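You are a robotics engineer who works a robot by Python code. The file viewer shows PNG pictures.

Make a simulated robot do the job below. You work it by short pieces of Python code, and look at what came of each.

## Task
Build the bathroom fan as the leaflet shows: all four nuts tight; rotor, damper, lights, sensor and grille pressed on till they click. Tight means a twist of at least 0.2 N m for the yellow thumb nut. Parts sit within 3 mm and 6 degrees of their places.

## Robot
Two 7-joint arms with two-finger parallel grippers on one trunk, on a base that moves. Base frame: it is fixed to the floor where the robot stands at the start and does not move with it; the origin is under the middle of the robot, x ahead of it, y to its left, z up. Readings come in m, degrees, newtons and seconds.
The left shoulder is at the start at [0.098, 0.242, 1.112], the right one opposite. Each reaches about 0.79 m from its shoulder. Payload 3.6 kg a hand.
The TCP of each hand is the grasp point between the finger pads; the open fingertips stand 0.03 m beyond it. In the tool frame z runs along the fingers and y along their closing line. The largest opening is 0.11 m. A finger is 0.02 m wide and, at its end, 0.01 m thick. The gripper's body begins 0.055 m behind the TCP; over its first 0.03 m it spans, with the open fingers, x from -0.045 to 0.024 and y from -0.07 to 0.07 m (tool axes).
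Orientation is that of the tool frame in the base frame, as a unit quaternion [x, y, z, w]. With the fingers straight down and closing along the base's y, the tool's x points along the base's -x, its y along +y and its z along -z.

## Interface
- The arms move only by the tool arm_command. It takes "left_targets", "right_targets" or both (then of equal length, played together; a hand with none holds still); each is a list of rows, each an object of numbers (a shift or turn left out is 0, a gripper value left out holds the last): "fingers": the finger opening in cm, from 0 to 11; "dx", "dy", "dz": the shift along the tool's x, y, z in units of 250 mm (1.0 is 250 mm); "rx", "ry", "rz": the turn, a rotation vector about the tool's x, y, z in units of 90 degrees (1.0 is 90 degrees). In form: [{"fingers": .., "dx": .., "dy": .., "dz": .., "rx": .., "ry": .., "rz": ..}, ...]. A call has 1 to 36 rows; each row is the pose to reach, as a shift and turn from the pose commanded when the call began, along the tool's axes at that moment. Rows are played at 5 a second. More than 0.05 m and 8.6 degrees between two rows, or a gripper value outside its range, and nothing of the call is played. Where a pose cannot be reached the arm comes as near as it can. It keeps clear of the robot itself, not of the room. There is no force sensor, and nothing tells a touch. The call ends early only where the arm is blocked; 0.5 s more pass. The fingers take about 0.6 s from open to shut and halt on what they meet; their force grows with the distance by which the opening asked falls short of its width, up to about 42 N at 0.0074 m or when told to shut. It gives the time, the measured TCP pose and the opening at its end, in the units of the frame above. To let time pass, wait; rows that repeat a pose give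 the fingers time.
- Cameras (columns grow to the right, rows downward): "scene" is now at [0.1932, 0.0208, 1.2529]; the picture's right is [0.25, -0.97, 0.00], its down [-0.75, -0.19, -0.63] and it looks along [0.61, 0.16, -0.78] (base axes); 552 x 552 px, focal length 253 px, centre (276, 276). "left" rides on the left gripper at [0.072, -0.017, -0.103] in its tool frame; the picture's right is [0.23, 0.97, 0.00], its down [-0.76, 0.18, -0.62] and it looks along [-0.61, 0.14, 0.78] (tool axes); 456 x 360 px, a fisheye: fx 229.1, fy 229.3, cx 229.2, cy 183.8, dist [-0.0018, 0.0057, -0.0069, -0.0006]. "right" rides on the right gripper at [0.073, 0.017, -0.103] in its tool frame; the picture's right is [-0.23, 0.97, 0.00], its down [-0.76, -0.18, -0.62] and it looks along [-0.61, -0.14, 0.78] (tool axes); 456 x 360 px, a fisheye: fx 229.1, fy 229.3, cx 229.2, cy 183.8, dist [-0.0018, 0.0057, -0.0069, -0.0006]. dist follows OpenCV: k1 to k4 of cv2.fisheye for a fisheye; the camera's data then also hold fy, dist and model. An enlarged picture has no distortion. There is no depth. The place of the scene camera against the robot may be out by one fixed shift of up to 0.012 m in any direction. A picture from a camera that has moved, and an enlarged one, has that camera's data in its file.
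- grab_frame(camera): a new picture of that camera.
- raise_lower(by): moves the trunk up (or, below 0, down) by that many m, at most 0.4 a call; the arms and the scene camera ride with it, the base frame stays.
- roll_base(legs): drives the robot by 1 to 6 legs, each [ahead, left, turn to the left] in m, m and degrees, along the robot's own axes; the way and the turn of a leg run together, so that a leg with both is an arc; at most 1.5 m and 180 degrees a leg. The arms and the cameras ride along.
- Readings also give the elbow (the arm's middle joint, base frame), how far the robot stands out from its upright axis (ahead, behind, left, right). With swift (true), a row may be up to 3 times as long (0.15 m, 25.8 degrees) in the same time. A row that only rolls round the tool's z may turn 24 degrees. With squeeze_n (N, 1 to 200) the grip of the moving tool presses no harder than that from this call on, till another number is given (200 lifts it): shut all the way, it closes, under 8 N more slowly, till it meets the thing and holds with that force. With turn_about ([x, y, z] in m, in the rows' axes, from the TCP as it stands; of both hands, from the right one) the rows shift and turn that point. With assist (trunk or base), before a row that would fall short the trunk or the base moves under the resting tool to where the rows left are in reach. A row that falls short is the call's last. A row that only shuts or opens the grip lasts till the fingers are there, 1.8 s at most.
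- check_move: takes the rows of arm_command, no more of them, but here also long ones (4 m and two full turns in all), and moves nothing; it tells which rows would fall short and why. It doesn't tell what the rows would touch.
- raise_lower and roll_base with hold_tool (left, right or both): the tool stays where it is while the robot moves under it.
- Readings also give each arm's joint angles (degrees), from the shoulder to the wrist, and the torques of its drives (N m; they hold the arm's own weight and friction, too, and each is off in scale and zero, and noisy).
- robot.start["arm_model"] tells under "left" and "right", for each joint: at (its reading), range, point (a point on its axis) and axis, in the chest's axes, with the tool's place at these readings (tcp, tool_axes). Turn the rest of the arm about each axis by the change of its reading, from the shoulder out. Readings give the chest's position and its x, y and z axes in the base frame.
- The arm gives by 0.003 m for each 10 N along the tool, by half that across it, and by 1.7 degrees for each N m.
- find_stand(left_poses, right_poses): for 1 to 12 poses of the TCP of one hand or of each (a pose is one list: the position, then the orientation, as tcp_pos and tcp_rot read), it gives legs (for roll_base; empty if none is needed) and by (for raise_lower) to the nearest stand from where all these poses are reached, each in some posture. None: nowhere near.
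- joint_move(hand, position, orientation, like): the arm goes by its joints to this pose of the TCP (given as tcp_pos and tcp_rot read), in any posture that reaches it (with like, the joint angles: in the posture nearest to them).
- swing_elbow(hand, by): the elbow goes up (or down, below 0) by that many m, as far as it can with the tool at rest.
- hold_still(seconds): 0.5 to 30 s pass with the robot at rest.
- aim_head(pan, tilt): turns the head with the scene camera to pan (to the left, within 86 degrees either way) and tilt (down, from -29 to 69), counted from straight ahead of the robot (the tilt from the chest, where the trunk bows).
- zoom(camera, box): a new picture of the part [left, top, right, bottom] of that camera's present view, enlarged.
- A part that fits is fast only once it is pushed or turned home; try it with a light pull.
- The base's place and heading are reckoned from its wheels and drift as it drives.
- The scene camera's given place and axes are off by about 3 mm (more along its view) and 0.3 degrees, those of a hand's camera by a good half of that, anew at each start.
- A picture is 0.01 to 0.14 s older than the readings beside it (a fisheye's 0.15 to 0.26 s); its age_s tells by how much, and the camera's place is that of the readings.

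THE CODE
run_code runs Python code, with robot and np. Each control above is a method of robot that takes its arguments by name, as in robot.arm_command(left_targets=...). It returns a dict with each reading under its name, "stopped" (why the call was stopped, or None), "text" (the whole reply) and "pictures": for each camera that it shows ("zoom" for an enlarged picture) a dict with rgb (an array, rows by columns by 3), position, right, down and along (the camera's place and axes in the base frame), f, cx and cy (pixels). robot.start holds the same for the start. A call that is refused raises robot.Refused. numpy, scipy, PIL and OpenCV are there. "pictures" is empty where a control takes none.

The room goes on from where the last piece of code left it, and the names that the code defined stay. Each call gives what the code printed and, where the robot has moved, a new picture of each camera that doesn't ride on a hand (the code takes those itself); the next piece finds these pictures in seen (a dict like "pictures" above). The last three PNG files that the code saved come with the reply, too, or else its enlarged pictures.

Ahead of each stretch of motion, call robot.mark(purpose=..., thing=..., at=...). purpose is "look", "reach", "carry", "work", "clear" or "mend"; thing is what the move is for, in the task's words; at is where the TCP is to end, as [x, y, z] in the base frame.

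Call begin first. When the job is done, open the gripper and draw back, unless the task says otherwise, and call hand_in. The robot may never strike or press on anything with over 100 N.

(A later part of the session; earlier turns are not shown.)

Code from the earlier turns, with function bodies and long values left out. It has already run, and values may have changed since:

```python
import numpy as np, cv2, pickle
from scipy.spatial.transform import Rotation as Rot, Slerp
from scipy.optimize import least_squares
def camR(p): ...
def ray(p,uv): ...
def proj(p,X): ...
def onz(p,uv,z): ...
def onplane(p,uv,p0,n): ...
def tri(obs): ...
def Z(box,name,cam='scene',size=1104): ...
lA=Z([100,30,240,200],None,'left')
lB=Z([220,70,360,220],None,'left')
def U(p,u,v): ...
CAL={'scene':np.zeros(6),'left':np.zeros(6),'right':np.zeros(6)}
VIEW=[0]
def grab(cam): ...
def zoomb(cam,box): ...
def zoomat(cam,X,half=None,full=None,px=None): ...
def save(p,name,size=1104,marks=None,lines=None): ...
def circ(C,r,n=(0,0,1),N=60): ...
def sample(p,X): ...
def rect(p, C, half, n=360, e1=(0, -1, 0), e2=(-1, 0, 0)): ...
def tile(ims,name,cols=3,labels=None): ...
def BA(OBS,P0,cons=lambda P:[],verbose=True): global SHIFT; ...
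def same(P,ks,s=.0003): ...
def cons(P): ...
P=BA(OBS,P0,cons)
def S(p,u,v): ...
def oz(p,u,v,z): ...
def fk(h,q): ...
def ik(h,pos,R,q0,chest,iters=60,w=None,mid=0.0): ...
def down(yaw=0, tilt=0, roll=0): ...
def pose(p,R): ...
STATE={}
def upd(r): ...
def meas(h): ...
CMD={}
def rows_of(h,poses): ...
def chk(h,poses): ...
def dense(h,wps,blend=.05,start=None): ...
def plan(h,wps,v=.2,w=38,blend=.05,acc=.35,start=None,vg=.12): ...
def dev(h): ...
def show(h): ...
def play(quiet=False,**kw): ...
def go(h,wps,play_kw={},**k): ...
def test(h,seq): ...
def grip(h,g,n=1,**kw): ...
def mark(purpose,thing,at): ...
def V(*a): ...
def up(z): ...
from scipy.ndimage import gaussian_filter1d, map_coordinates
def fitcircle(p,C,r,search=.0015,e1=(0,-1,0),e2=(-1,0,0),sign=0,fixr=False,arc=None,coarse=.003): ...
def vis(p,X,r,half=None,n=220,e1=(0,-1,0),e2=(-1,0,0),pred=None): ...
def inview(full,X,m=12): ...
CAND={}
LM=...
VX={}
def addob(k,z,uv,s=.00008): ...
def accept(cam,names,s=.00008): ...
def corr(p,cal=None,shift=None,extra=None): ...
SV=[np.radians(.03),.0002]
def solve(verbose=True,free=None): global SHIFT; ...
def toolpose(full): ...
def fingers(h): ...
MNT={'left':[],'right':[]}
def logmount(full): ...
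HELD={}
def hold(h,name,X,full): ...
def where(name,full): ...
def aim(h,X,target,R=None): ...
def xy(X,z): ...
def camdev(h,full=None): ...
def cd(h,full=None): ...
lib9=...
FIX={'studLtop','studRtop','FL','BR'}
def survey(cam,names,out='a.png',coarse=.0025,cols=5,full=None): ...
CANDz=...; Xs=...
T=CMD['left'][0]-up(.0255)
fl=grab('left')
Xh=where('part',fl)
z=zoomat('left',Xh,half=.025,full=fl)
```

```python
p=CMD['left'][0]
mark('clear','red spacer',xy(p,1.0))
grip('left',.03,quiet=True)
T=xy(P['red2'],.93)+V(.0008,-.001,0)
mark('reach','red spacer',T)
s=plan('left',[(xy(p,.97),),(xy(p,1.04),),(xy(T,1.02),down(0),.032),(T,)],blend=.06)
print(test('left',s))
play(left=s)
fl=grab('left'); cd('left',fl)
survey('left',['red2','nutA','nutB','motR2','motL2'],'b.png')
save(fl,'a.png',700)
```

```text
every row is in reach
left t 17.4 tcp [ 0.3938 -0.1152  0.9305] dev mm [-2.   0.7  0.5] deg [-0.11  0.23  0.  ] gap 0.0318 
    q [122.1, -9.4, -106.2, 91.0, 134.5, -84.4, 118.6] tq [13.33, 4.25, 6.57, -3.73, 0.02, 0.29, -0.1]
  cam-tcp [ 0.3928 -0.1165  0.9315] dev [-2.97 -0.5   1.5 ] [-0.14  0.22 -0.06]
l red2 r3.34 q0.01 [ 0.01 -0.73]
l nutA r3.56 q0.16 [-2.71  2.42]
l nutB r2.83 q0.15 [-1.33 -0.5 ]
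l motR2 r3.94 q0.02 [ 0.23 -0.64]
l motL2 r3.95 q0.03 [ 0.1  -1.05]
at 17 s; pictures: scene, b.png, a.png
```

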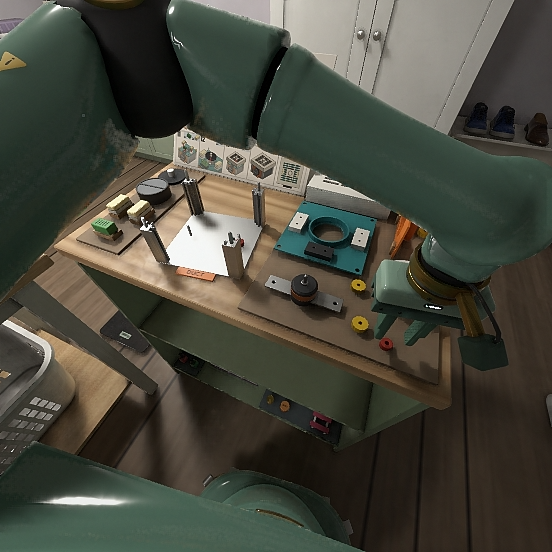

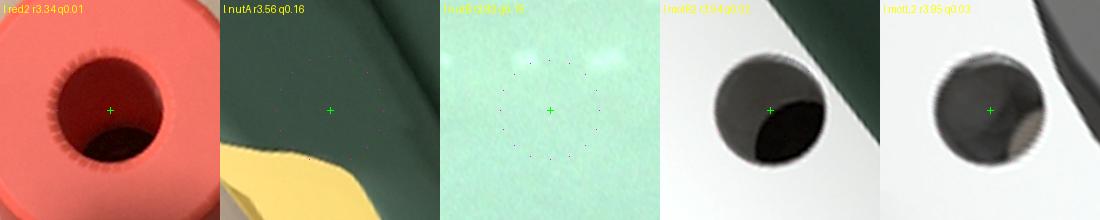

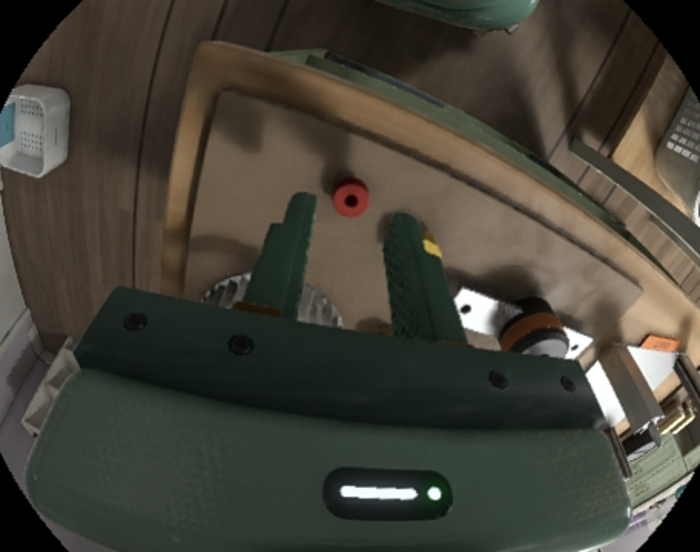

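```python
lib10='''
def mount(h):
    return np.mean([m[0] for m in MNT[h]],0),Rot.from_matrix([m[1] for m in MNT[h]]).mean().as_matrix()
def tool_of(full):
    h=full['cam']; t,Rm=mount(h); ex=VX.get(full['view'],np.zeros(6))
    R=Rot.from_rotvec(ex[:3]).as_matrix()@camR(full)@Rm.T
    return full['position']+ex[3:]-R@t,R
def intool(full,X):
    p,R=tool_of(full); return R.T@(np.array(X)-p)
YC={'left':0.,'right':0.}
def centre(full,z=.02):
    p,R=tool_of(full); return p+R@V(0,YC[full['cam']],z)
def fingers(full):
    h=full['cam']; p,R=tool_of(full); g=STATE[h+'_finger_gap']/2
    return [[p+R@V(x,s*y+YC[h],.03) for x,y in ((.01,g),(-.01,g),(-.01,g+.01),(.01,g+.01),(.01,g))] for s in (1,-1)]
def locate(full,k,r=None,sign=None,X0=None,coarse=.002,half=None,**kw):
    X0=P[k] if X0 is None else X0; r=r or LM[k][0]; sign=(LM[k][1] if k in LM else 0) if sign is None else sign
    z=zoomat(full['cam'],X0,half=half or max(r*1.6+coarse+.003,.012),full=full)
    X,rr,q=fitcircle(z,X0,r,kw.pop('search',.0004),sign=sign,coarse=coarse,fixr=kw.pop('fixr',k in FIX),**kw)
    print('  ',k,X,'r %.2f q %.2f'%(rr*1000,q),'d',np.round((X-X0)*1000,2))
    return X,vis(z,X,rr)
'''
open('/workdir/lib10.py','w').write(lib10); exec(lib10)
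SV[:]=[np.radians(.07),.0006]
accept('left',['red2','motR2','motL2']); CAND.clear()
sd=solve()
it=intool(fl,where('part',fl)); print('spacer1 in tool',it); YC['left']=it[1]
X,_=locate(fl,'red2')
T=CMD['left'][0]+(X+up(.001)-centre(fl))*1.0
print(T)
mark('reach','red spacer',T)
go('left',[(T,)],v=.08)
grip('left',0,squeeze_n=20)
fl=grab('left'); cd('left',fl)
X,im=locate(fl,'red2'); print(intool(fl,X))
z=zoomat('left',X,half=.025,full=fl); save(z,'a.png',600,lines=fingers(fl)+[circ(X,.009)],marks=[X])
```

```text
scene [-0.015  0.412  0.149] [0.81 0.84 0.03] sd [0.07 0.08 0.08] [2.8 2.8 2.8]
left [ 0.069 -0.056  0.029] [1.11 0.66 1.34] sd [0.06 0.06 0.07] [1.  1.1 1.2]
right [-0.051  0.116  0.054] [-0.02  0.23 -0.85] sd [0.07 0.08 0.08] [1.  1.1 1.2]
shift [-2.23 -5.29 -3.04] rms 0.2 bad []
views {('left', 8): ([0.01, 0.01, 0.04], [-0.0, 0.2, -0.0])}
spacer1 in tool [-0.0012  0.0013  0.0205]
   red2 [ 0.3952 -0.115   0.8777] r 3.35 q 0.01 d [-0.04  0.    0.  ]
[ 0.3983 -0.1161  0.8972]
left t 18.5 tcp [ 0.3959 -0.1149  0.8973] dev mm [-2.4  1.2  0.1] deg [-0.11  0.23  0.  ] gap 0.0318 
    q [118.5, -10.3, -108.8, 90.3, 130.0, -81.6, 118.2] tq [13.77, 3.05, 6.78, -2.93, 0.04, 0.31, -0.05]
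left t 19.9 tcp [ 0.396  -0.1146  0.8978] dev mm [-2.3  1.5  0.6] deg [ 0.11 -0.11  0.  ] gap 0.0166 
    q [118.7, -10.5, -108.9, 90.3, 130.0, -81.7, 118.5] tq [13.16, 1.89, 6.8, -3.0, 0.36, 0.39, -0.11]
  cam-tcp [ 0.3951 -0.1154  0.8998] dev [-3.21  0.67  2.53] [ 0.13 -0.13 -0.01]
   red2 [ 0.3951 -0.114   0.8777] r 3.41 q 0.02 d [-0.11  1.02  0.  ]
[0.     0.0014 0.0221]
at 20 s; pictures: scene, a.png
```

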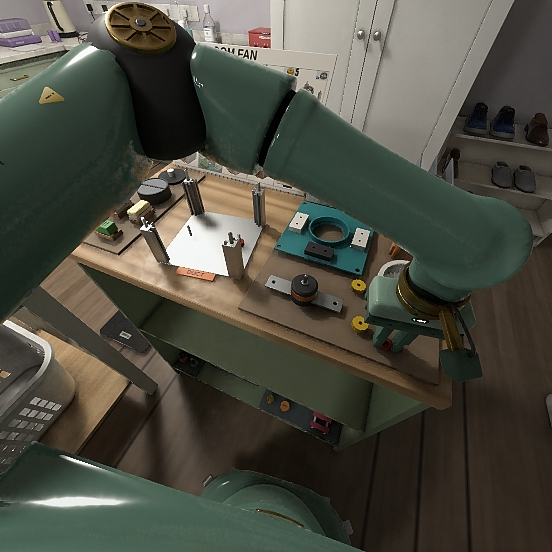

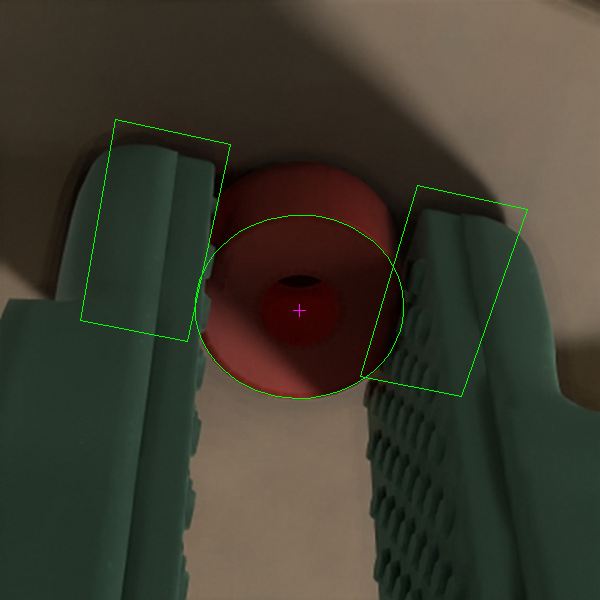

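```python
lib11='''
FUSE={}
def _fuse(p):
    h=p['cam']
    if h=='scene': return p
    v=p['view']
    if v not in FUSE:
        logmount(p); t,Rm=mount(h); pm,Rr=meas(h)
        Rc=camR(p)@Rm.T; pc=p['position']-Rc@t
        dR=Rot.from_rotvec(.4*Rot.from_matrix(Rr@Rc.T).as_rotvec()).as_matrix(); pf=(pc+pm)/2
        FUSE[v]=(pf+dR@Rc@t,dR@camR(p))
    p['position']=FUSE[v][0].copy(); p['right'],p['down'],p['along']=FUSE[v][1].T
    return p
def grab(cam):
    p=robot.grab_frame(camera=cam)['pictures'][cam]; p['cam']=cam; p['view']=(cam,VIEW[0]); return _fuse(p)
def zoomb(cam,box):
    p=robot.zoom(camera=cam,box=[float(b) for b in box])['pictures']['zoom']; p['cam']=cam; p['view']=(cam,VIEW[0]); return _fuse(p)
def cd(h,full=None):
    full=full or grab(h); p,R=tool_of(full); d=(p-CMD[h][0])*1000
    print('  fused tcp',p,'dev',np.round(d,2),np.round(np.degrees(Rot.from_matrix(R@CMD[h][1].T).as_rotvec()),2)); return d
'''
open('/workdir/lib11.py','w').write(lib11); exec(lib11)
fl=grab('left'); cd('left',fl)
X,im=locate(fl,'red2'); print(intool(fl,X)); hold('left','part',X,fl)
T=aim('left',X,xy(P['studLtop'],.929))+V(-.0015,0,0)
mark('carry','red spacer',T)
p=CMD['left'][0]
go('left',[(xy(p,.96),),(V(.42,-.03,1.04),),(xy(T,1.04),),(T,)],blend=.06)
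fl=grab('left'); cd('left',fl)
Xh=where('part',fl); print(Xh)
z=zoomat('left',Xh-up(.015),half=.03,full=fl)
save(z,'a.png',700,marks=[Xh,P['studLtop']],lines=[circ(Xh,.009)])
survey('left',['studLtop','studRtop','FL'],'b.png')
```

```text
fused tcp [ 0.3956 -0.115   0.8987] dev [-2.71  1.1   1.45] [ 0.12 -0.12 -0.  ]
   red2 [ 0.395  -0.1137  0.8777] r 3.39 q 0.01 d [-0.19  1.26  0.  ]
[0.0006 0.0012 0.021 ]
left t 24.0 tcp [0.5622 0.2993 0.9491] dev mm [-1.4  1.   0.6] deg [ 0.   -0.11  0.  ] gap 0.0166 
    q [114.9, 48.9, -103.6, 89.3, 130.7, -103.8, 71.7] tq [15.82, -0.64, 7.51, -2.25, 0.13, 0.15, -0.03]
  fused tcp [0.5621 0.299  0.9489] dev [-1.57  0.7   0.4 ] [ 0.06 -0.07  0.02]
[0.5615 0.3001 0.9279]
l studLtop r2.00 q0.03 [-1.21 -0.95]
l studRtop r2.00 q0.04 [-1.45 -0.45]
l FL r2.00 q0.06 [-0.87 -1.21]
at 24 s; pictures: scene, a.png, b.png
```

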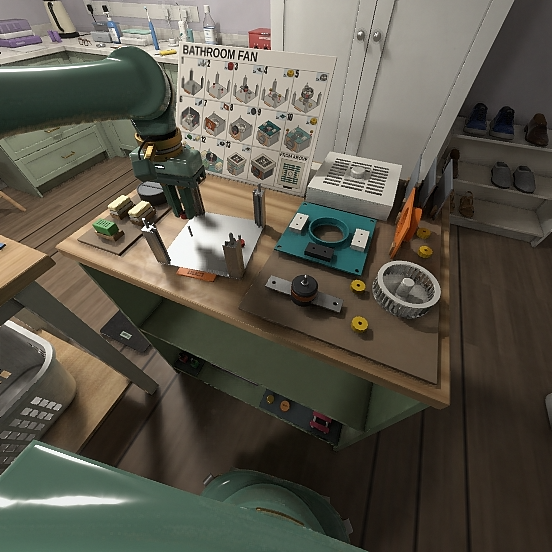

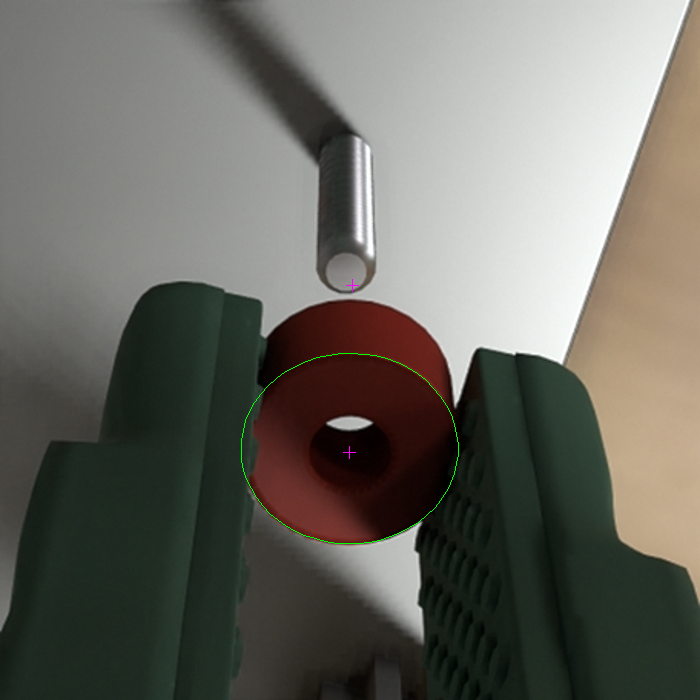

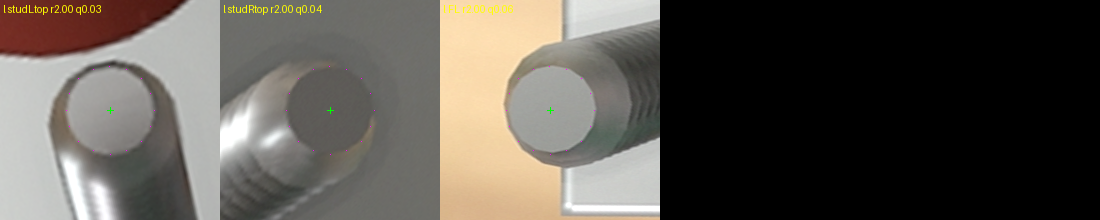

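```python
accept('left',['studLtop','studRtop','FL'])
sd=solve()
Xh=where('part',fl); print('held',Xh,'stud',P['studLtop'],P['studRtop'])
fs=grab('scene')
z=zoomat('scene',Xh-up(.02),half=.035,full=fs)
save(z,'a.png',700,marks=[Xh,P['studLtop']],lines=[circ(Xh,.009),circ(Xh-up(.01),.009),circ(xy(P['studLtop'],.865),.003)])
```

```text
scene [-0.02   0.414  0.139] [0.85 0.84 0.06] sd [0.07 0.08 0.08] [2.8 2.8 2.8]
left [ 0.077 -0.054  0.011] [0.85 0.8  1.31] sd [0.06 0.06 0.07] [1.  1.1 1.2]
right [-0.05   0.115  0.045] [-0.13  0.21 -0.68] sd [0.07 0.08 0.08] [1.  1.1 1.2]
shift [-2.11 -5.53 -3.17] rms 0.2 bad []
views {('left', 8): ([0.02, 0.01, 0.03], [-0.1, 0.3, -0.1]), ('left', 11): ([-0.01, -0.02, 0.03], [0.6, 0.6, 0.5])}
held [0.5623 0.3005 0.9285] stud [0.5617 0.3001 0.8946] [0.5609 0.1839 0.8946]
at 24 s; pictures: a.png
```

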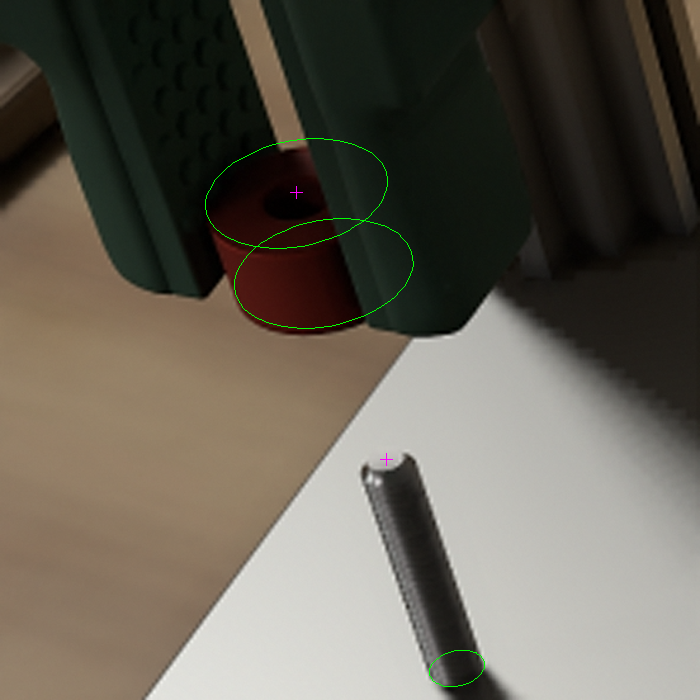

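```python
T=aim('left',Xh-V(.0002,0,.0004),xy(P['studLtop'],.875))
mark('carry','red spacer',T)
go('left',[(T+up(.036),),(T+up(.022),)],v=.04,blend=.005)
d=cd('left')
if d[2]<2.2:
    go('left',[(T,)],v=.04)
fl=grab('left'); cd('left',fl)
Xh=where('part',fl); print(Xh)
z=zoomat('left',Xh,half=.025,full=fl)
save(z,'a.png',600,marks=[Xh,P['studLtop']],lines=[circ(Xh,.009)])
```

```text
left t 25.3 tcp [0.5623 0.3002 0.9186] dev mm [-0.9  2.4  1.2] deg [0.11 0.   0.  ] gap 0.0166 
    q [111.0, 48.9, -103.5, 89.4, 126.4, -99.9, 70.3] tq [16.13, -0.2, 7.62, -2.01, 0.1, 0.25, -0.04]
  fused tcp [0.5625 0.2994 0.9183] dev [-0.76  1.56  0.92] [ 0.09 -0.04 -0.  ]
left t 26.5 tcp [0.5625 0.2983 0.8966] dev mm [-0.7  0.5  1.2] deg [0.11 0.   0.  ] gap 0.0166 
    q [108.2, 48.8, -103.4, 89.0, 123.5, -97.2, 69.1] tq [15.21, -0.44, 7.79, -2.1, -0.1, 0.41, -0.09]
  fused tcp [0.5627 0.2988 0.8968] dev [-0.54  0.96  1.38] [ 0.07 -0.02 -0.03]
[0.5623 0.2997 0.8758]
at 27 s; pictures: scene, a.png
```

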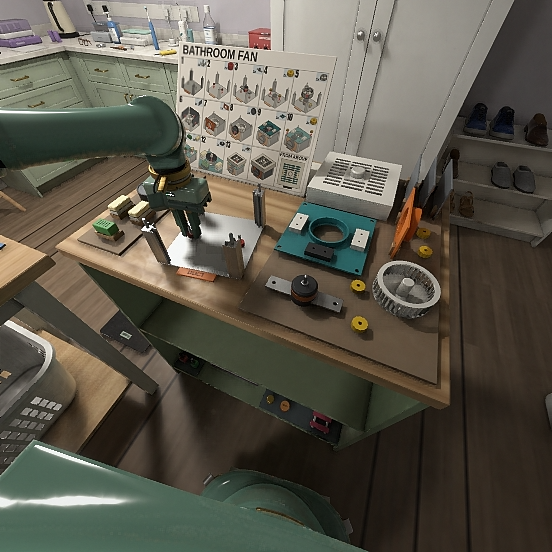

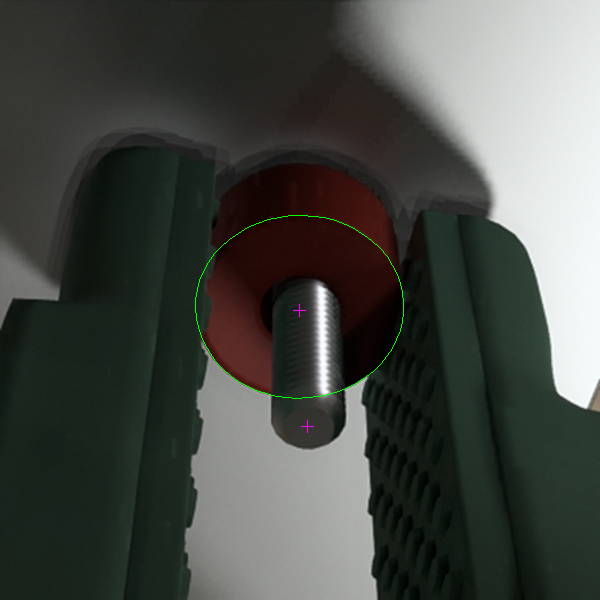

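```python
p=CMD['left'][0]
mark('clear','red spacer',xy(p,1.0))
grip('left',.03,quiet=True)
C=(P['motL2']+P['motR2'])/2; d=P['motL2']-P['motR2']; yaw=np.degrees(np.arctan2(-d[0],d[1])); print(C,yaw)
T=xy(C,.962)+V(.001,-.002,0)
mark('reach','motor',T)
go('left',[(xy(p,.97),),(xy(p,1.04),),(xy(T,1.04),down(yaw),.062),(T,)],blend=.06)
fl=grab('left'); cd('left',fl)
i,l=survey('left',['motR2','motL2','nutA','nutB'],None)
X,im=locate(fl,'body',r=.021,X0=xy(C,.905),search=.003,arc=(30,150)); tile(i+[im],'b.png',5,l+['body'])
z=zoomat('left',C,half=.08,full=fl); save(z,'a.png',800,lines=fingers(fl))
```

```text
[0.4577 0.0278 0.8798] -9.772287407550774
left t 30.5 tcp [0.4585 0.0264 0.9641] dev mm [-0.2  0.6  2.1] deg [ 0.1  -0.12  0.13] gap 0.0619 
    q [120.5, 16.6, -103.4, 102.4, 133.6, -94.3, 100.9] tq [14.9, 1.46, 7.26, -3.31, 0.03, 0.3, -0.05]
  fused tcp [0.4582 0.0263 0.9636] dev [-0.49  0.44  1.58] [ 0.06 -0.08  0.09]
l motR2 r3.61 q0.04 [-0.48  0.2 ]
l motL2 r3.92 q0.02 [-0.84 -0.65]
l nutA r3.19 q0.05 [-0.26  0.56]
l nutB r3.20 q0.04 [-0.8   0.56]
   body [0.456  0.0275 0.905 ] r 22.52 q 0.05 d [-1.7 -0.3  0. ]
at 31 s; pictures: scene, b.png, a.png
```

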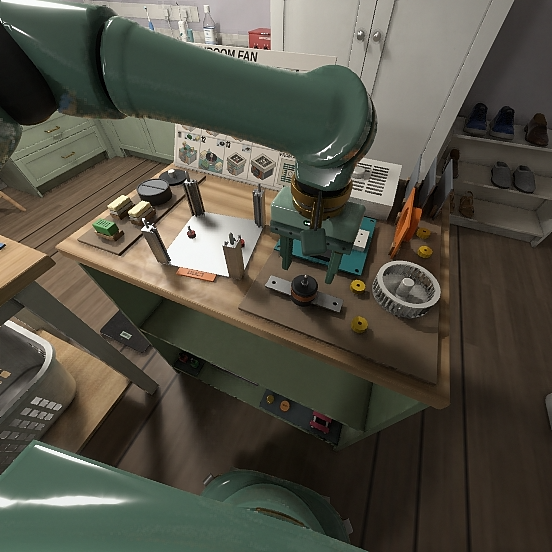

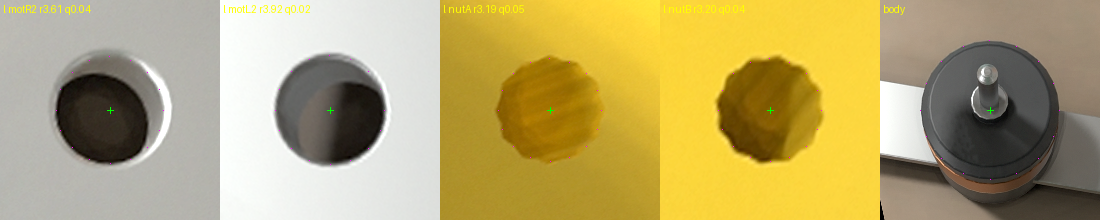

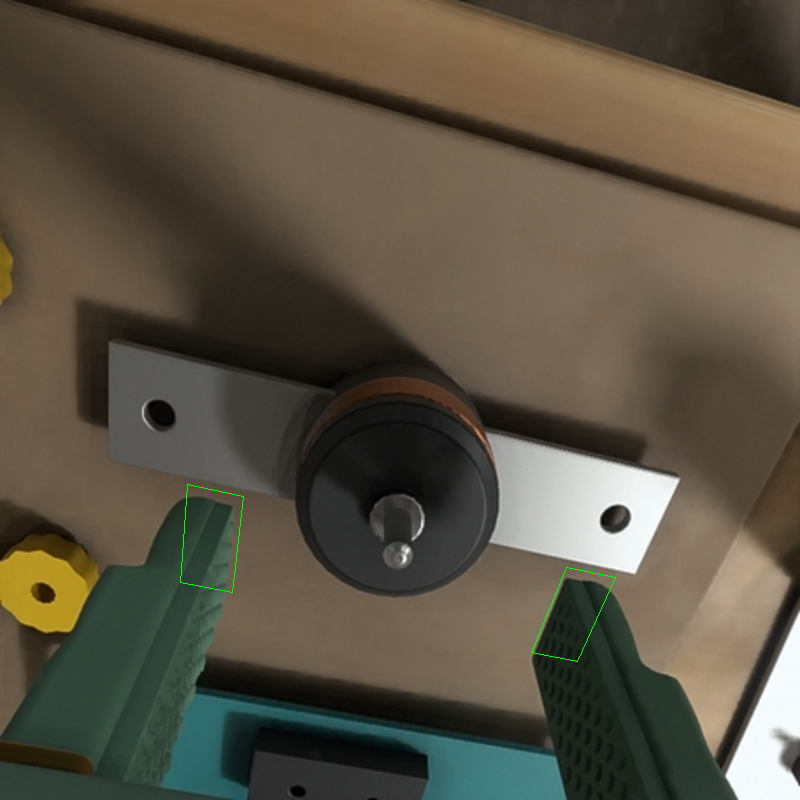

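```python
accept('left',['motR2','motL2'],.0002); accept('left',['nutA','nutB']); solve(False)
C=(P['motL2']+P['motR2'])/2
T=CMD['left'][0]+(xy(C,.915)-centre(fl,0))
mark('reach','motor',T)
go('left',[(T,)],v=.1)
grip('left',0,squeeze_n=35)
fl=grab('left'); cd('left',fl)
XL,i1=locate(fl,'motL2',r=.0039,sign=0,fixr=True); XR,i2=locate(fl,'motR2',r=.0039,sign=0,fixr=True)
print(intool(fl,XL),intool(fl,XR),np.linalg.norm(XL-XR))
tile([i1,i2],'b.png',2)
z=zoomat('left',C,half=.08,full=fl); save(z,'a.png',700,lines=fingers(fl))
```

```text
left t 31.8 tcp [0.4584 0.0274 0.915 ] dev mm [0.5 1.3 2.6] deg [-0.01 -0.11  0.13] gap 0.0619 
    q [114.0, 16.6, -104.9, 103.1, 125.3, -91.1, 101.4] tq [15.64, 1.34, 7.18, -2.25, 0.0, 0.26, -0.03]
left t 32.7 tcp [0.4577 0.0272 0.9146] dev mm [-0.2  1.1  2.2] deg [-0.01 -0.11  0.13] gap 0.0454 
    q [114.0, 16.6, -104.9, 103.1, 125.4, -91.2, 101.4] tq [14.79, 0.17, 7.12, -1.97, 0.33, 0.43, -0.05]
  fused tcp [0.4575 0.0275 0.914 ] dev [-0.42  1.41  1.65] [-0.05 -0.05  0.14]
   motL2 [0.4671 0.0861 0.8796] r 3.90 q 0.06 d [-0.5   0.99  0.  ]
   motR2 [ 0.4476 -0.0293  0.8798] r 3.90 q 0.06 d [-0.3   0.12  0.  ]
[0.0004 0.0594 0.0344] [ 0.0003 -0.0577  0.0343] 0.11709196452304914
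at 33 s; pictures: scene, b.png, a.png
```

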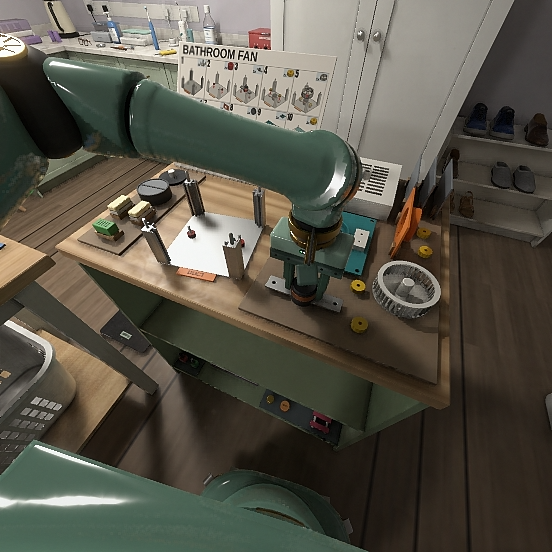

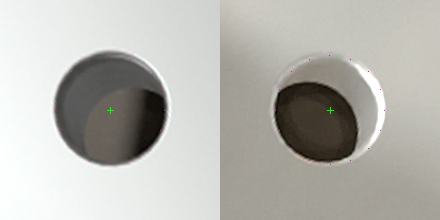

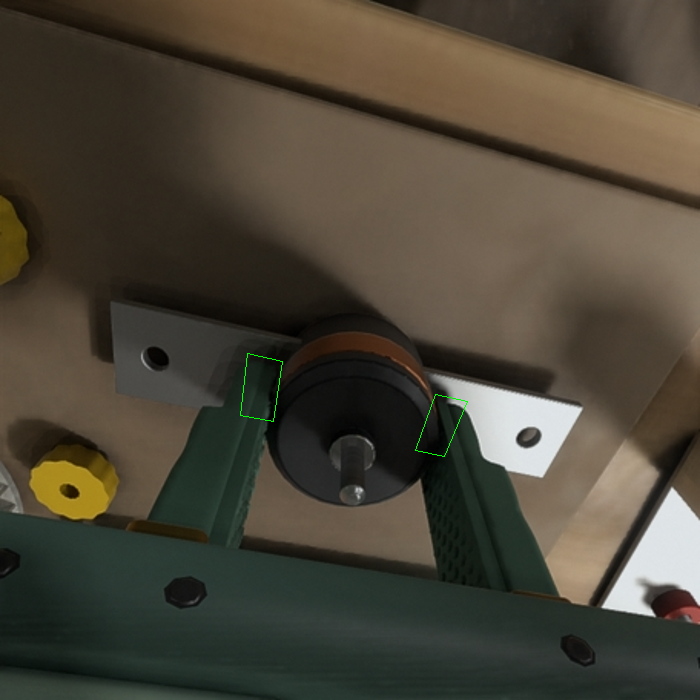

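```python
hold('left','hL',XL,fl); hold('left','hR',XR,fl)
k=.1161/np.linalg.norm(XL-XR); HELD['hL']*=k; HELD['hR']*=k
XL,XR=where('hL',fl),where('hR',fl)
def yawof(a,b): d=np.array(a)-b; return np.degrees(np.arctan2(-d[0],d[1]))
def Rz(a): return Rot.from_euler('z',a,degrees=True).as_matrix()
FC=(P['studLtop']+P['studRtop'])/2; FY=yawof(P['studLtop'],P['studRtop']); print(FC,FY)
R=Rz(FY-yawof(XL,XR))@CMD['left'][1]
T=aim('left',(XL+XR)/2,xy(FC,.929),R)
mark('carry','motor',T)
p=CMD['left'][0]
go('left',[(xy(p,1.07),),(xy(T,1.07),R),(T,)],blend=.05)
fl=grab('left'); cd('left',fl)
survey('left',['studLtop','studRtop','FL'],None)
XL,i1=locate(fl,'hL',X0=where('hL',fl),r=.0039,sign=0,fixr=True); XR,i2=locate(fl,'hR',X0=where('hR',fl),r=.0039,sign=0,fixr=True)
tile([i1,i2]+[vis(CAND['left',k][1],CAND['left',k][3],.002) for k in ('studLtop','studRtop','FL') if ('left',k) in CAND],'b.png',5)
z=zoomat('left',FC+up(.02),half=.08,full=fl); save(z,'a.png',700)
```

```text
[0.5613 0.2421 0.8945] -0.38531682855467675
left t 36.1 tcp [0.5614 0.2408 0.9604] dev mm [-1.5  0.8 -0.1] deg [ 0.    0.   -0.02] gap 0.0454 
    q [116.5, 42.1, -103.7, 90.5, 132.7, -103.7, 78.7] tq [18.01, -0.46, 8.55, -2.51, 0.1, 0.21, -0.07]
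  fused tcp [0.561  0.2402 0.9603] dev [-1.84  0.19 -0.2 ] [ 0.07  0.   -0.02]
l studLtop r2.00 q0.22 [-2.57 -0.45]
l studRtop r2.00 q0.22 [-1.82  2.65]
l FL r2.00 q0.06 [-0.62 -2.4 ]
   hL [0.5607 0.299  0.9272] r 3.90 q 0.03 d [ 0.14 -0.01  0.  ]
   hR [0.5596 0.183  0.9271] r 3.90 q 0.12 d [0.14 0.09 0.  ]
at 36 s; pictures: scene, b.png, a.png
```

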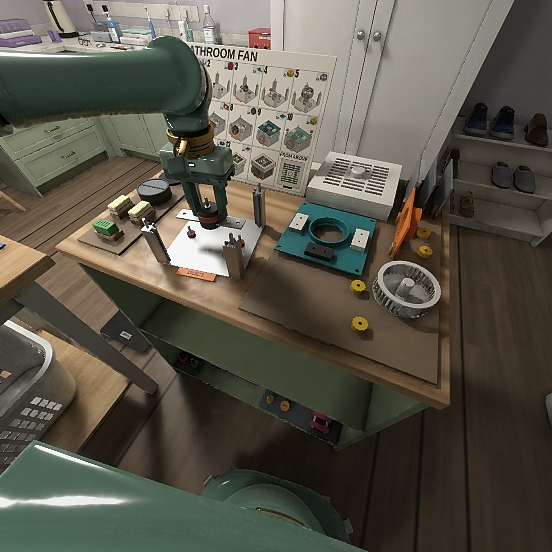

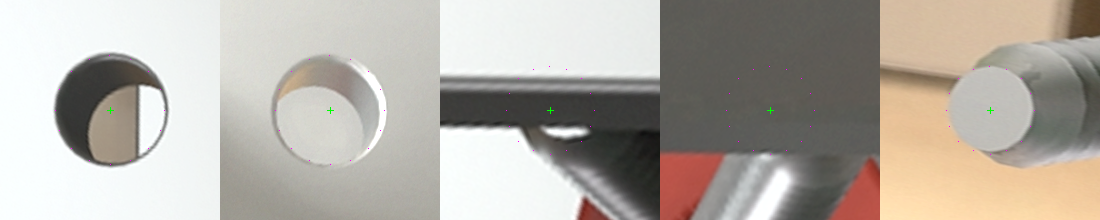

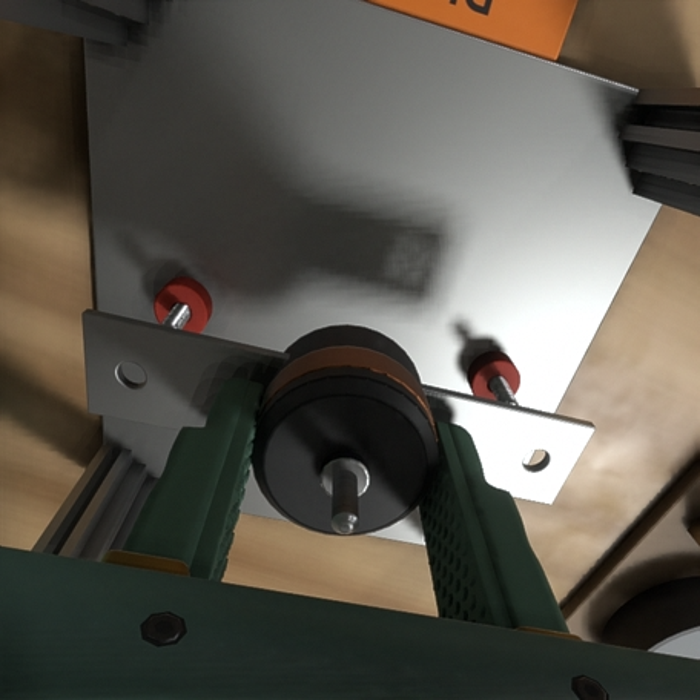

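```python
CAND.clear()
SL,i1=locate(fl,'sL',X0=xy(P['studLtop'],.8747),r=.009,sign=0,fixr=True,arc=(20,160)); SR,i2=locate(fl,'sR',X0=xy(P['studRtop'],.8747),r=.009,sign=0,fixr=True,arc=(20,160))
fs=grab('scene')
YL,i3=locate(fs,'hL',X0=XL,r=.0039,sign=0,fixr=True); YR,i4=locate(fs,'hR',X0=XR,r=.0039,sign=0,fixr=True)
SS,i5=locate(fs,'studLtop',coarse=.001)
tile([i1,i2,i3,i4,i5],'b.png',5)
for a,b in ((XL,YL),(XR,YR)): print(tri([(corr(fl),proj(corr(fl),a)),(corr(fs),proj(corr(fs),b))]))
print(np.linalg.norm(SL-SR))
```

```text
sL [0.5602 0.2983 0.8747] r 9.00 q 0.05 d [-1.47 -1.92  0.  ]
   sR [0.5591 0.1839 0.8747] r 9.00 q 0.03 d [-1.79 -0.04  0.  ]
   hL [0.5605 0.2988 0.9272] r 3.90 q 0.05 d [-0.2  -0.19  0.  ]
   hR [0.5592 0.1828 0.9271] r 3.90 q 0.05 d [-0.39 -0.25  0.  ]
   studLtop [0.5617 0.3003 0.8945] r 2.00 q 0.03 d [-0.03  0.09  0.  ]
(array([0.5609, 0.2991, 0.9268]), [3.624155954482779e-05, 3.6241559544851046e-05])
(array([0.5597, 0.1829, 0.9267]), [6.685567364824273e-05, 6.685567364826546e-05])
0.114321531415153
at 36 s; pictures: b.png
```

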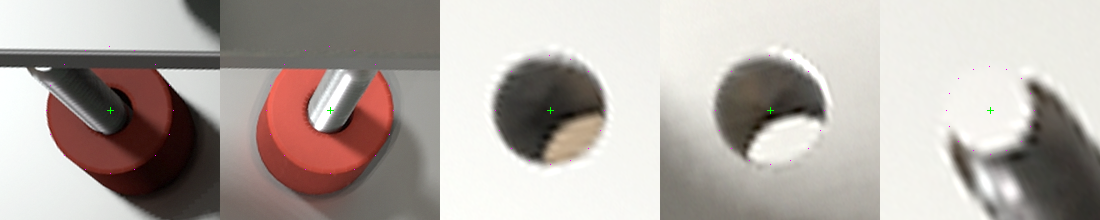

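```python
p=CMD['left'][0]+V(.0006,.0007,0)
T=p+up(.8775-.927)
mark('carry','motor',T)
go('left',[(p-up(.022),),(p+up(.893-.927),)],v=.04,blend=.005)
fl=grab('left'); d=cd('left',fl)
z=zoomat('left',xy(FC,.893),half=.075,full=fl); save(z,'a.png',900)
```

```text
left t 37.3 tcp [0.5627 0.242  0.928 ] dev mm [-0.8  1.3  1.5] deg [ 0.11 -0.    0.1 ] gap 0.0454 
    q [112.3, 42.3, -103.7, 90.5, 127.9, -99.9, 77.1] tq [17.87, -0.18, 8.68, -2.28, -0.08, 0.28, -0.01]
  fused tcp [0.5626 0.2419 0.9276] dev [-0.82  1.19  1.12] [ 0.11 -0.    0.03]
at 37 s; pictures: scene, a.png
```

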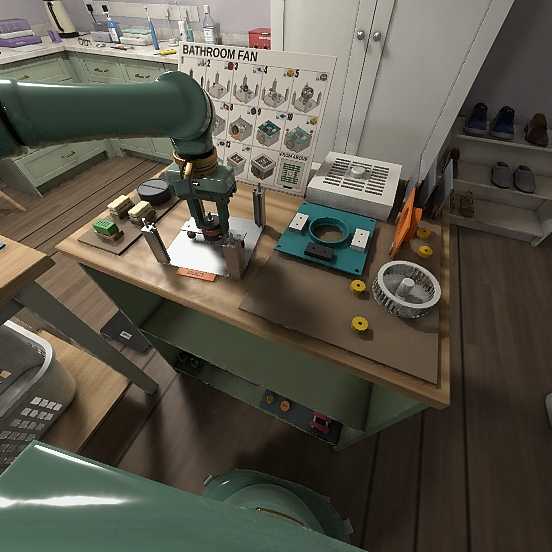

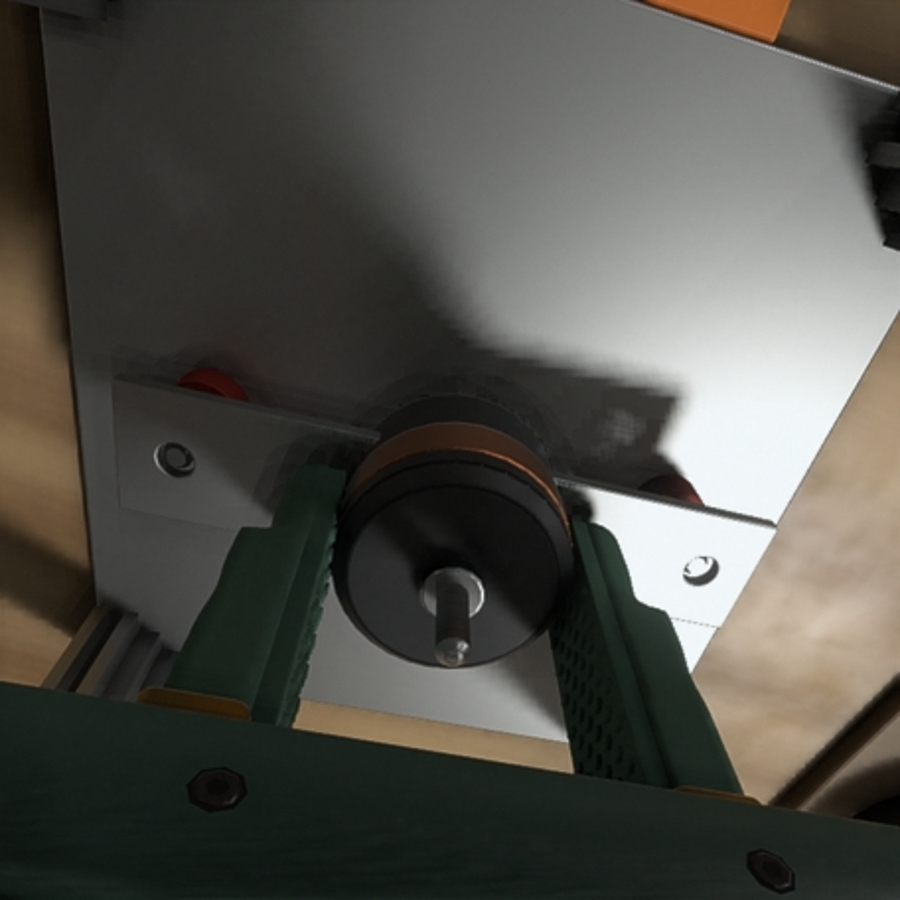

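```python
T=CMD['left'][0]-up(.0185)
go('left',[(T,)],v=.04)
fl=grab('left'); d=cd('left',fl)
print(where('hL',fl),where('hR',fl))
survey('left',['studLtop','studRtop'],'b.png')
fs=grab('scene'); z=zoomat('scene',xy(FC,.88),half=.08,full=fs); save(z,'a.png',800)
```

```text
left t 38.2 tcp [0.5622 0.242  0.9135] dev mm [-1.3  1.3  5.5] deg [-0.   -0.11  0.21] gap 0.0454 
    q [110.4, 42.3, -103.6, 90.5, 125.6, -98.0, 76.5] tq [13.54, -1.16, 6.64, -1.92, 0.44, 0.48, -0.11]
  fused tcp [0.5625 0.2418 0.9131] dev [-1.    1.08  5.11] [ 0.02 -0.21  0.13]
[0.562  0.3005 0.8798] [0.5612 0.1844 0.8799]
l studLtop r2.00 q0.01 [0.15 0.47]
l studRtop r2.00 q0.01 [ 0.25 -0.17]
at 38 s; pictures: scene, b.png, a.png
```

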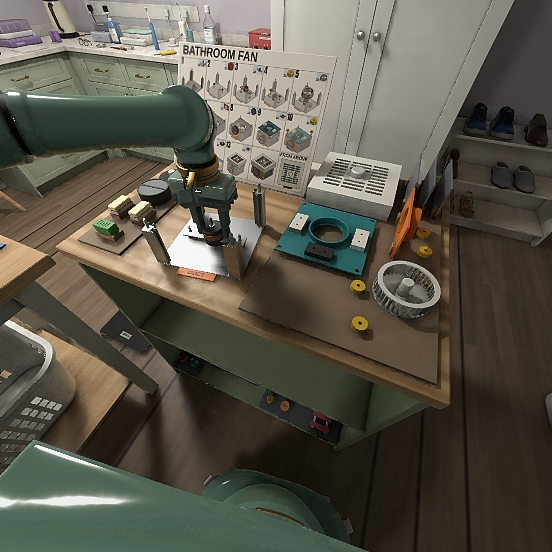

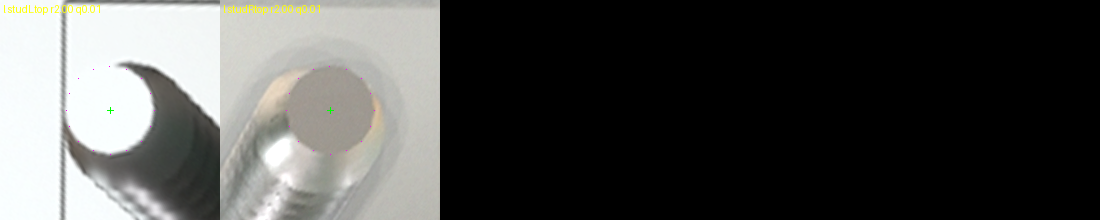

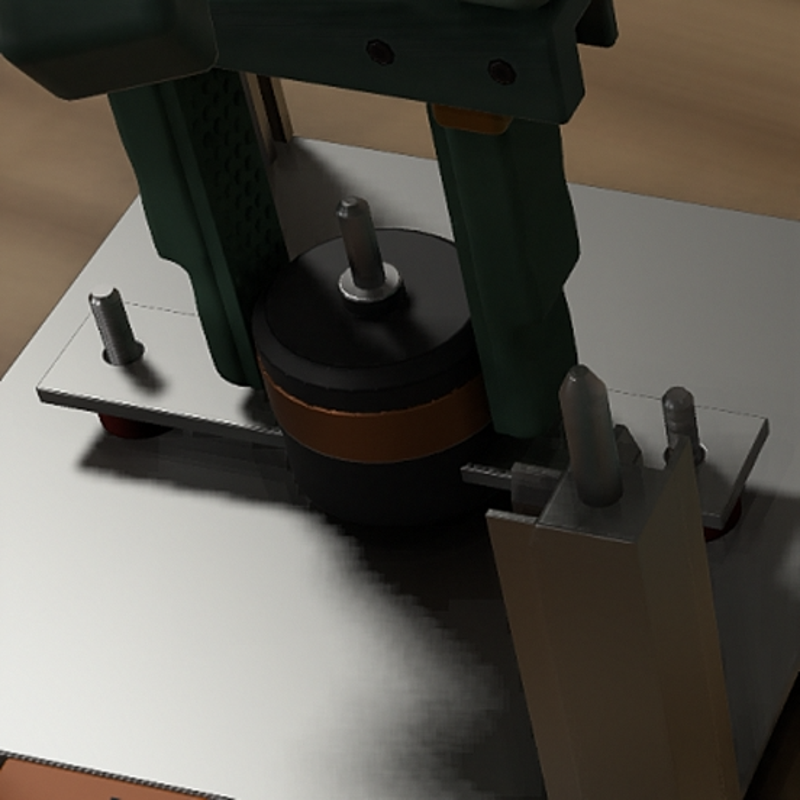

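```python
accept('left',['studLtop','studRtop']); solve(False)
p,R,g=CMD['left']
mark('clear','motor',xy(p,1.0))
play(left=[(p+up(.003),R,0),(p+up(.004),R,.06)],quiet=True)
T=xy(P['nutA'],.94)+V(.001,-.001,0)
mark('reach','yellow thumb nut',T)
go('left',[(xy(p,.97),None,.06),(xy(p,1.04),),(xy(T,1.03),down(0),.044),(T,)],blend=.06)
fl=grab('left'); cd('left',fl)
survey('left',['nutA','nutB'],None)
z=zoomat('left',P['nutA']+up(.012),half=.04,full=fl); save(z,'a.png',1104,lines=fingers(fl))
zf=z
# finger corners from the first pictures
t,Rm=mount('left')
def camray(p,u,v):
    s=p['rgb'].shape[1]/1104; o,d=ray(p,(u*s,v*s)); return Rm@Rot.from_rotvec(CAL['left'][:3]).as_matrix()@camR(p).T@d
ds=[camray(lA,524,671),camray(lA,526,820),camray(lB,604,651),camray(lB,532,790)]
def f(x):
    c=x[:3]; w=x[3]; y=.0555; Q=[V(w,-y,.03),V(-w,-y,.03),V(w,y,.03),V(-w,y,.03)]
    return np.concatenate([np.cross(q-c,d) for q,d in zip(Q,ds)])*1000
s=least_squares(f,[.072,-.017,-.103,.01]); print(s.x,np.abs(s.fun).max(),'now',t+Rm@CAL['left'][3:],t)
```

```text
left t 43.0 tcp [ 0.4162 -0.0741  0.9416] dev mm [-3.1 -0.4  1.6] deg [ 0.   -0.23 -0.23] gap 0.0443 
    q [121.7, -1.4, -105.3, 95.2, 133.5, -87.2, 116.6] tq [14.39, 3.42, 7.17, -3.2, 0.07, 0.22, -0.06]
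  fused tcp [ 0.4165 -0.0741  0.9414] dev [-2.88 -0.41  1.44] [ 0.02 -0.22 -0.22]
l nutA r3.22 q0.05 [-0.8   0.08]
l nutB r3.21 q0.05 [-0.73  0.09]
[ 0.0715 -0.0166 -0.1019  0.01  ] 0.6286062732414749 now [ 0.0703 -0.0159 -0.104 ] [ 0.0715 -0.0171 -0.1044]
at 43 s; pictures: scene, a.png
```

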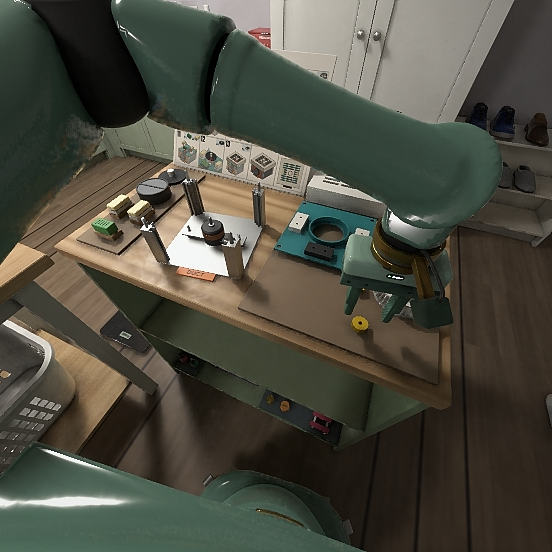

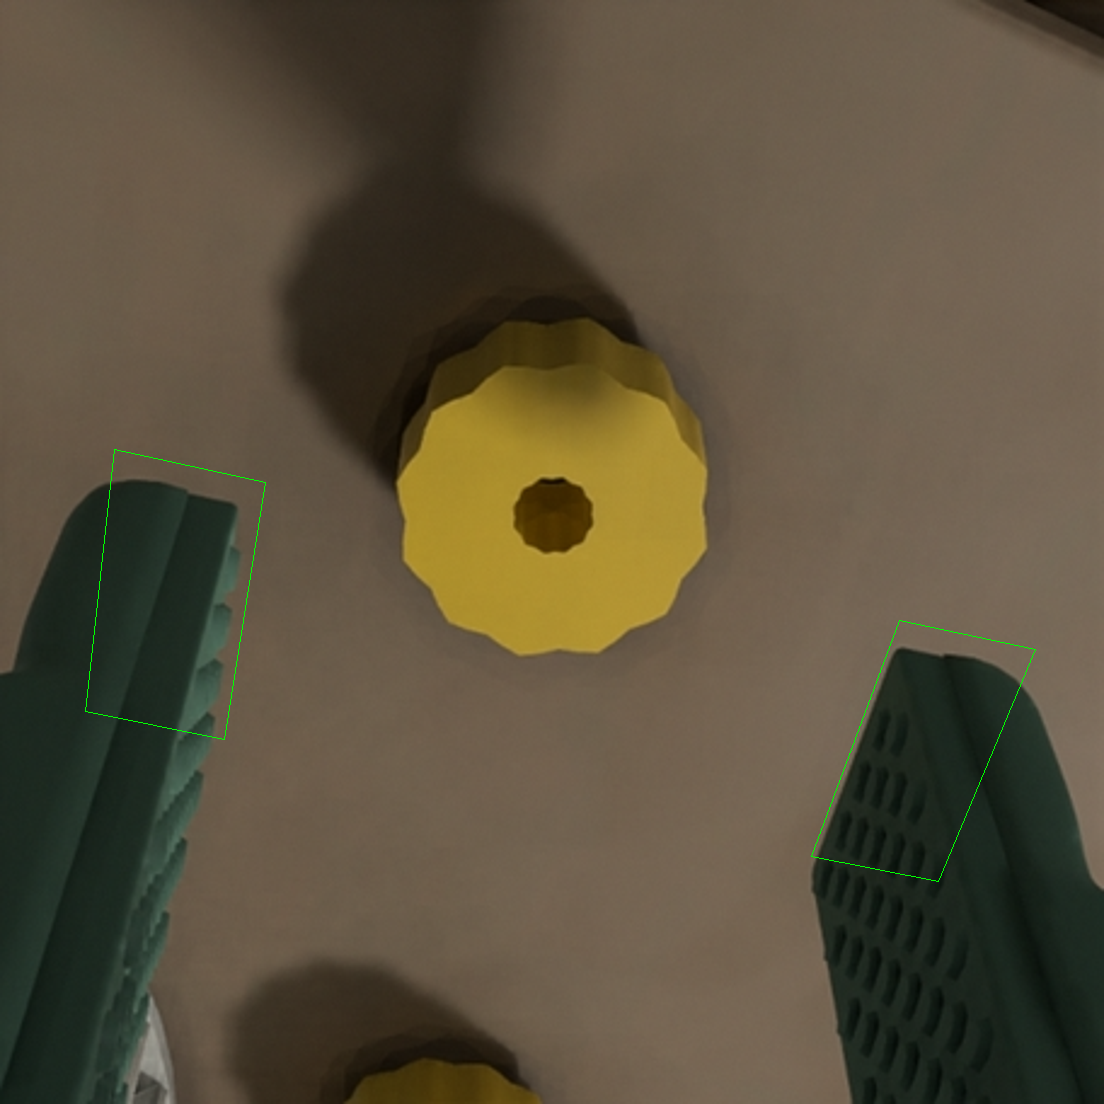

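```python
src=open('/workdir/lib7.py').read()
src=src[src.index('def solve'):].replace("        for cf in CONS:","        for h,(tt,ss) in CPRI.items():\n            t_,Rm_=MC[h]; r.append((t_+Rm_@cal[cams.index(h),3:]-tt)/ss)\n        for cf in CONS:").replace("    nv=len(views);","    MC={h:mount(h) for h in CPRI}\n    nv=len(views);")
lib12='CPRI={}\n'+src+'''
def lobes(full,X,r=.0127):
    z=zoomat(full['cam'],X,half=.02,full=full)
    th=np.radians(np.arange(0,360,1.)); rs=np.linspace(r-.0016,r+.0014,61)
    Q=np.array(X)+rs[None,:,None]*np.stack([np.cos(th),np.sin(th),0*th],1)[:,None,:]
    im=gaussian_filter1d(np.sqrt(sample(z,Q).astype(float)+4),2,axis=1,order=1); g=np.linalg.norm(im,axis=2)
    e=rs[g.argmax(1)]; w=np.minimum(g.max(1),np.median(g.max(1)))
    e=np.clip(e-np.median(e),-.0006,.0006); c=(w*e*np.exp(12j*th)).sum()/w.sum()
    return np.degrees(np.angle(c))/12,abs(c)*2000,np.median(rs[g.argmax(1)])
def tyaw(R): return np.degrees(np.arctan2(-R[0,1],R[1,1]))
def wrap(a,m=360): return (a+m/2)%m-m/2
'''
open('/workdir/lib12.py','w').write(lib12); exec(lib12)
CPRI['left']=(V(.0713,-.0171,-.103),V(.0004,.0002,.001))
accept('left',['nutA','nutB']); solve()
it=intool(fl,where('part',fl)); print('spacer2 in tool',it); YC['left']=0
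ph,amp,rr=lobes(fl,P['nutA']); print(ph,amp,rr)
# closing line at yaw+90 must lie on a valley (lobe phase + 15)
dy=wrap(ph+15-(tyaw(tool_of(fl)[1])+90),30); dy=dy if dy>-10 else dy+30; print(dy, P['nutA'])
R=Rz(dy)@CMD['left'][1]
T=aim('left',centre(fl,0),P['nutA']+up(.021),R)
mark('reach','yellow thumb nut',T)
go('left',[(T+up(.015),R,.036),(T,)],v=.08,blend=.005)
grip('left',0,squeeze_n=30)
fl=grab('left'); cd('left',fl)
X,im=locate(fl,'nutA'); print(intool(fl,X))
z=zoomat('left',X,half=.03,full=fl); save(z,'a.png',700,lines=fingers(fl),marks=[X])
```

```text
scene [-0.018  0.412  0.154] [0.95 1.04 0.02] sd [0.07 0.07 0.07] [2.8 2.8 2.8]
left [ 0.075 -0.06   0.035] [-0.07 -0.37  0.98] sd [0.06 0.06 0.06] [0.2 0.6 0.7]
right [-0.051  0.107  0.06 ] [-1.34 -0.59 -0.52] sd [0.07 0.08 0.07] [0.7 0.9 0.8]
shift [-2.95 -6.44 -3.71] rms 0.21 bad []
views {('left', 20): ([0.01, 0.01, -0.02], [-0.0, -0.0, -0.5]), ('left', 22): ([0.0, -0.01, -0.0], [0.6, 0.1, -0.0])}
spacer2 in tool [ 0.0014 -0.0004  0.0217]
0.19335717985733836 0.36761002503325674 0.012549999999999999
15.413609474322996 [ 0.4173 -0.0737  0.8814]
left t 44.3 tcp [ 0.4179 -0.0717  0.9037] dev mm [-1.5  1.1  2.8] deg [ 0.24 -0.08 -0.01] gap 0.0363 
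    q [120.3, -3.2, -111.0, 95.2, 129.6, -80.0, 129.9] tq [14.36, 2.67, 6.92, -2.89, 0.05, 0.26, -0.05]
left t 45.1 tcp [ 0.4179 -0.0716  0.9034] dev mm [-1.5  1.2  2.5] deg [ 0.24 -0.08 -0.01] gap 0.0244 
    q [120.4, -3.1, -110.9, 95.2, 129.8, -80.1, 129.9] tq [14.61, 2.57, 7.04, -3.04, 0.07, 0.16, -0.03]
  fused tcp [ 0.4178 -0.072   0.9035] dev [-1.56  0.83  2.53] [ 0.23 -0.09 -0.03]
   nutA [ 0.4184 -0.0722  0.8814] r 3.26 q 0.04 d [1.08 1.57 0.  ]
[-0.0004 -0.0004  0.0221]
at 45 s; pictures: scene, a.png
```

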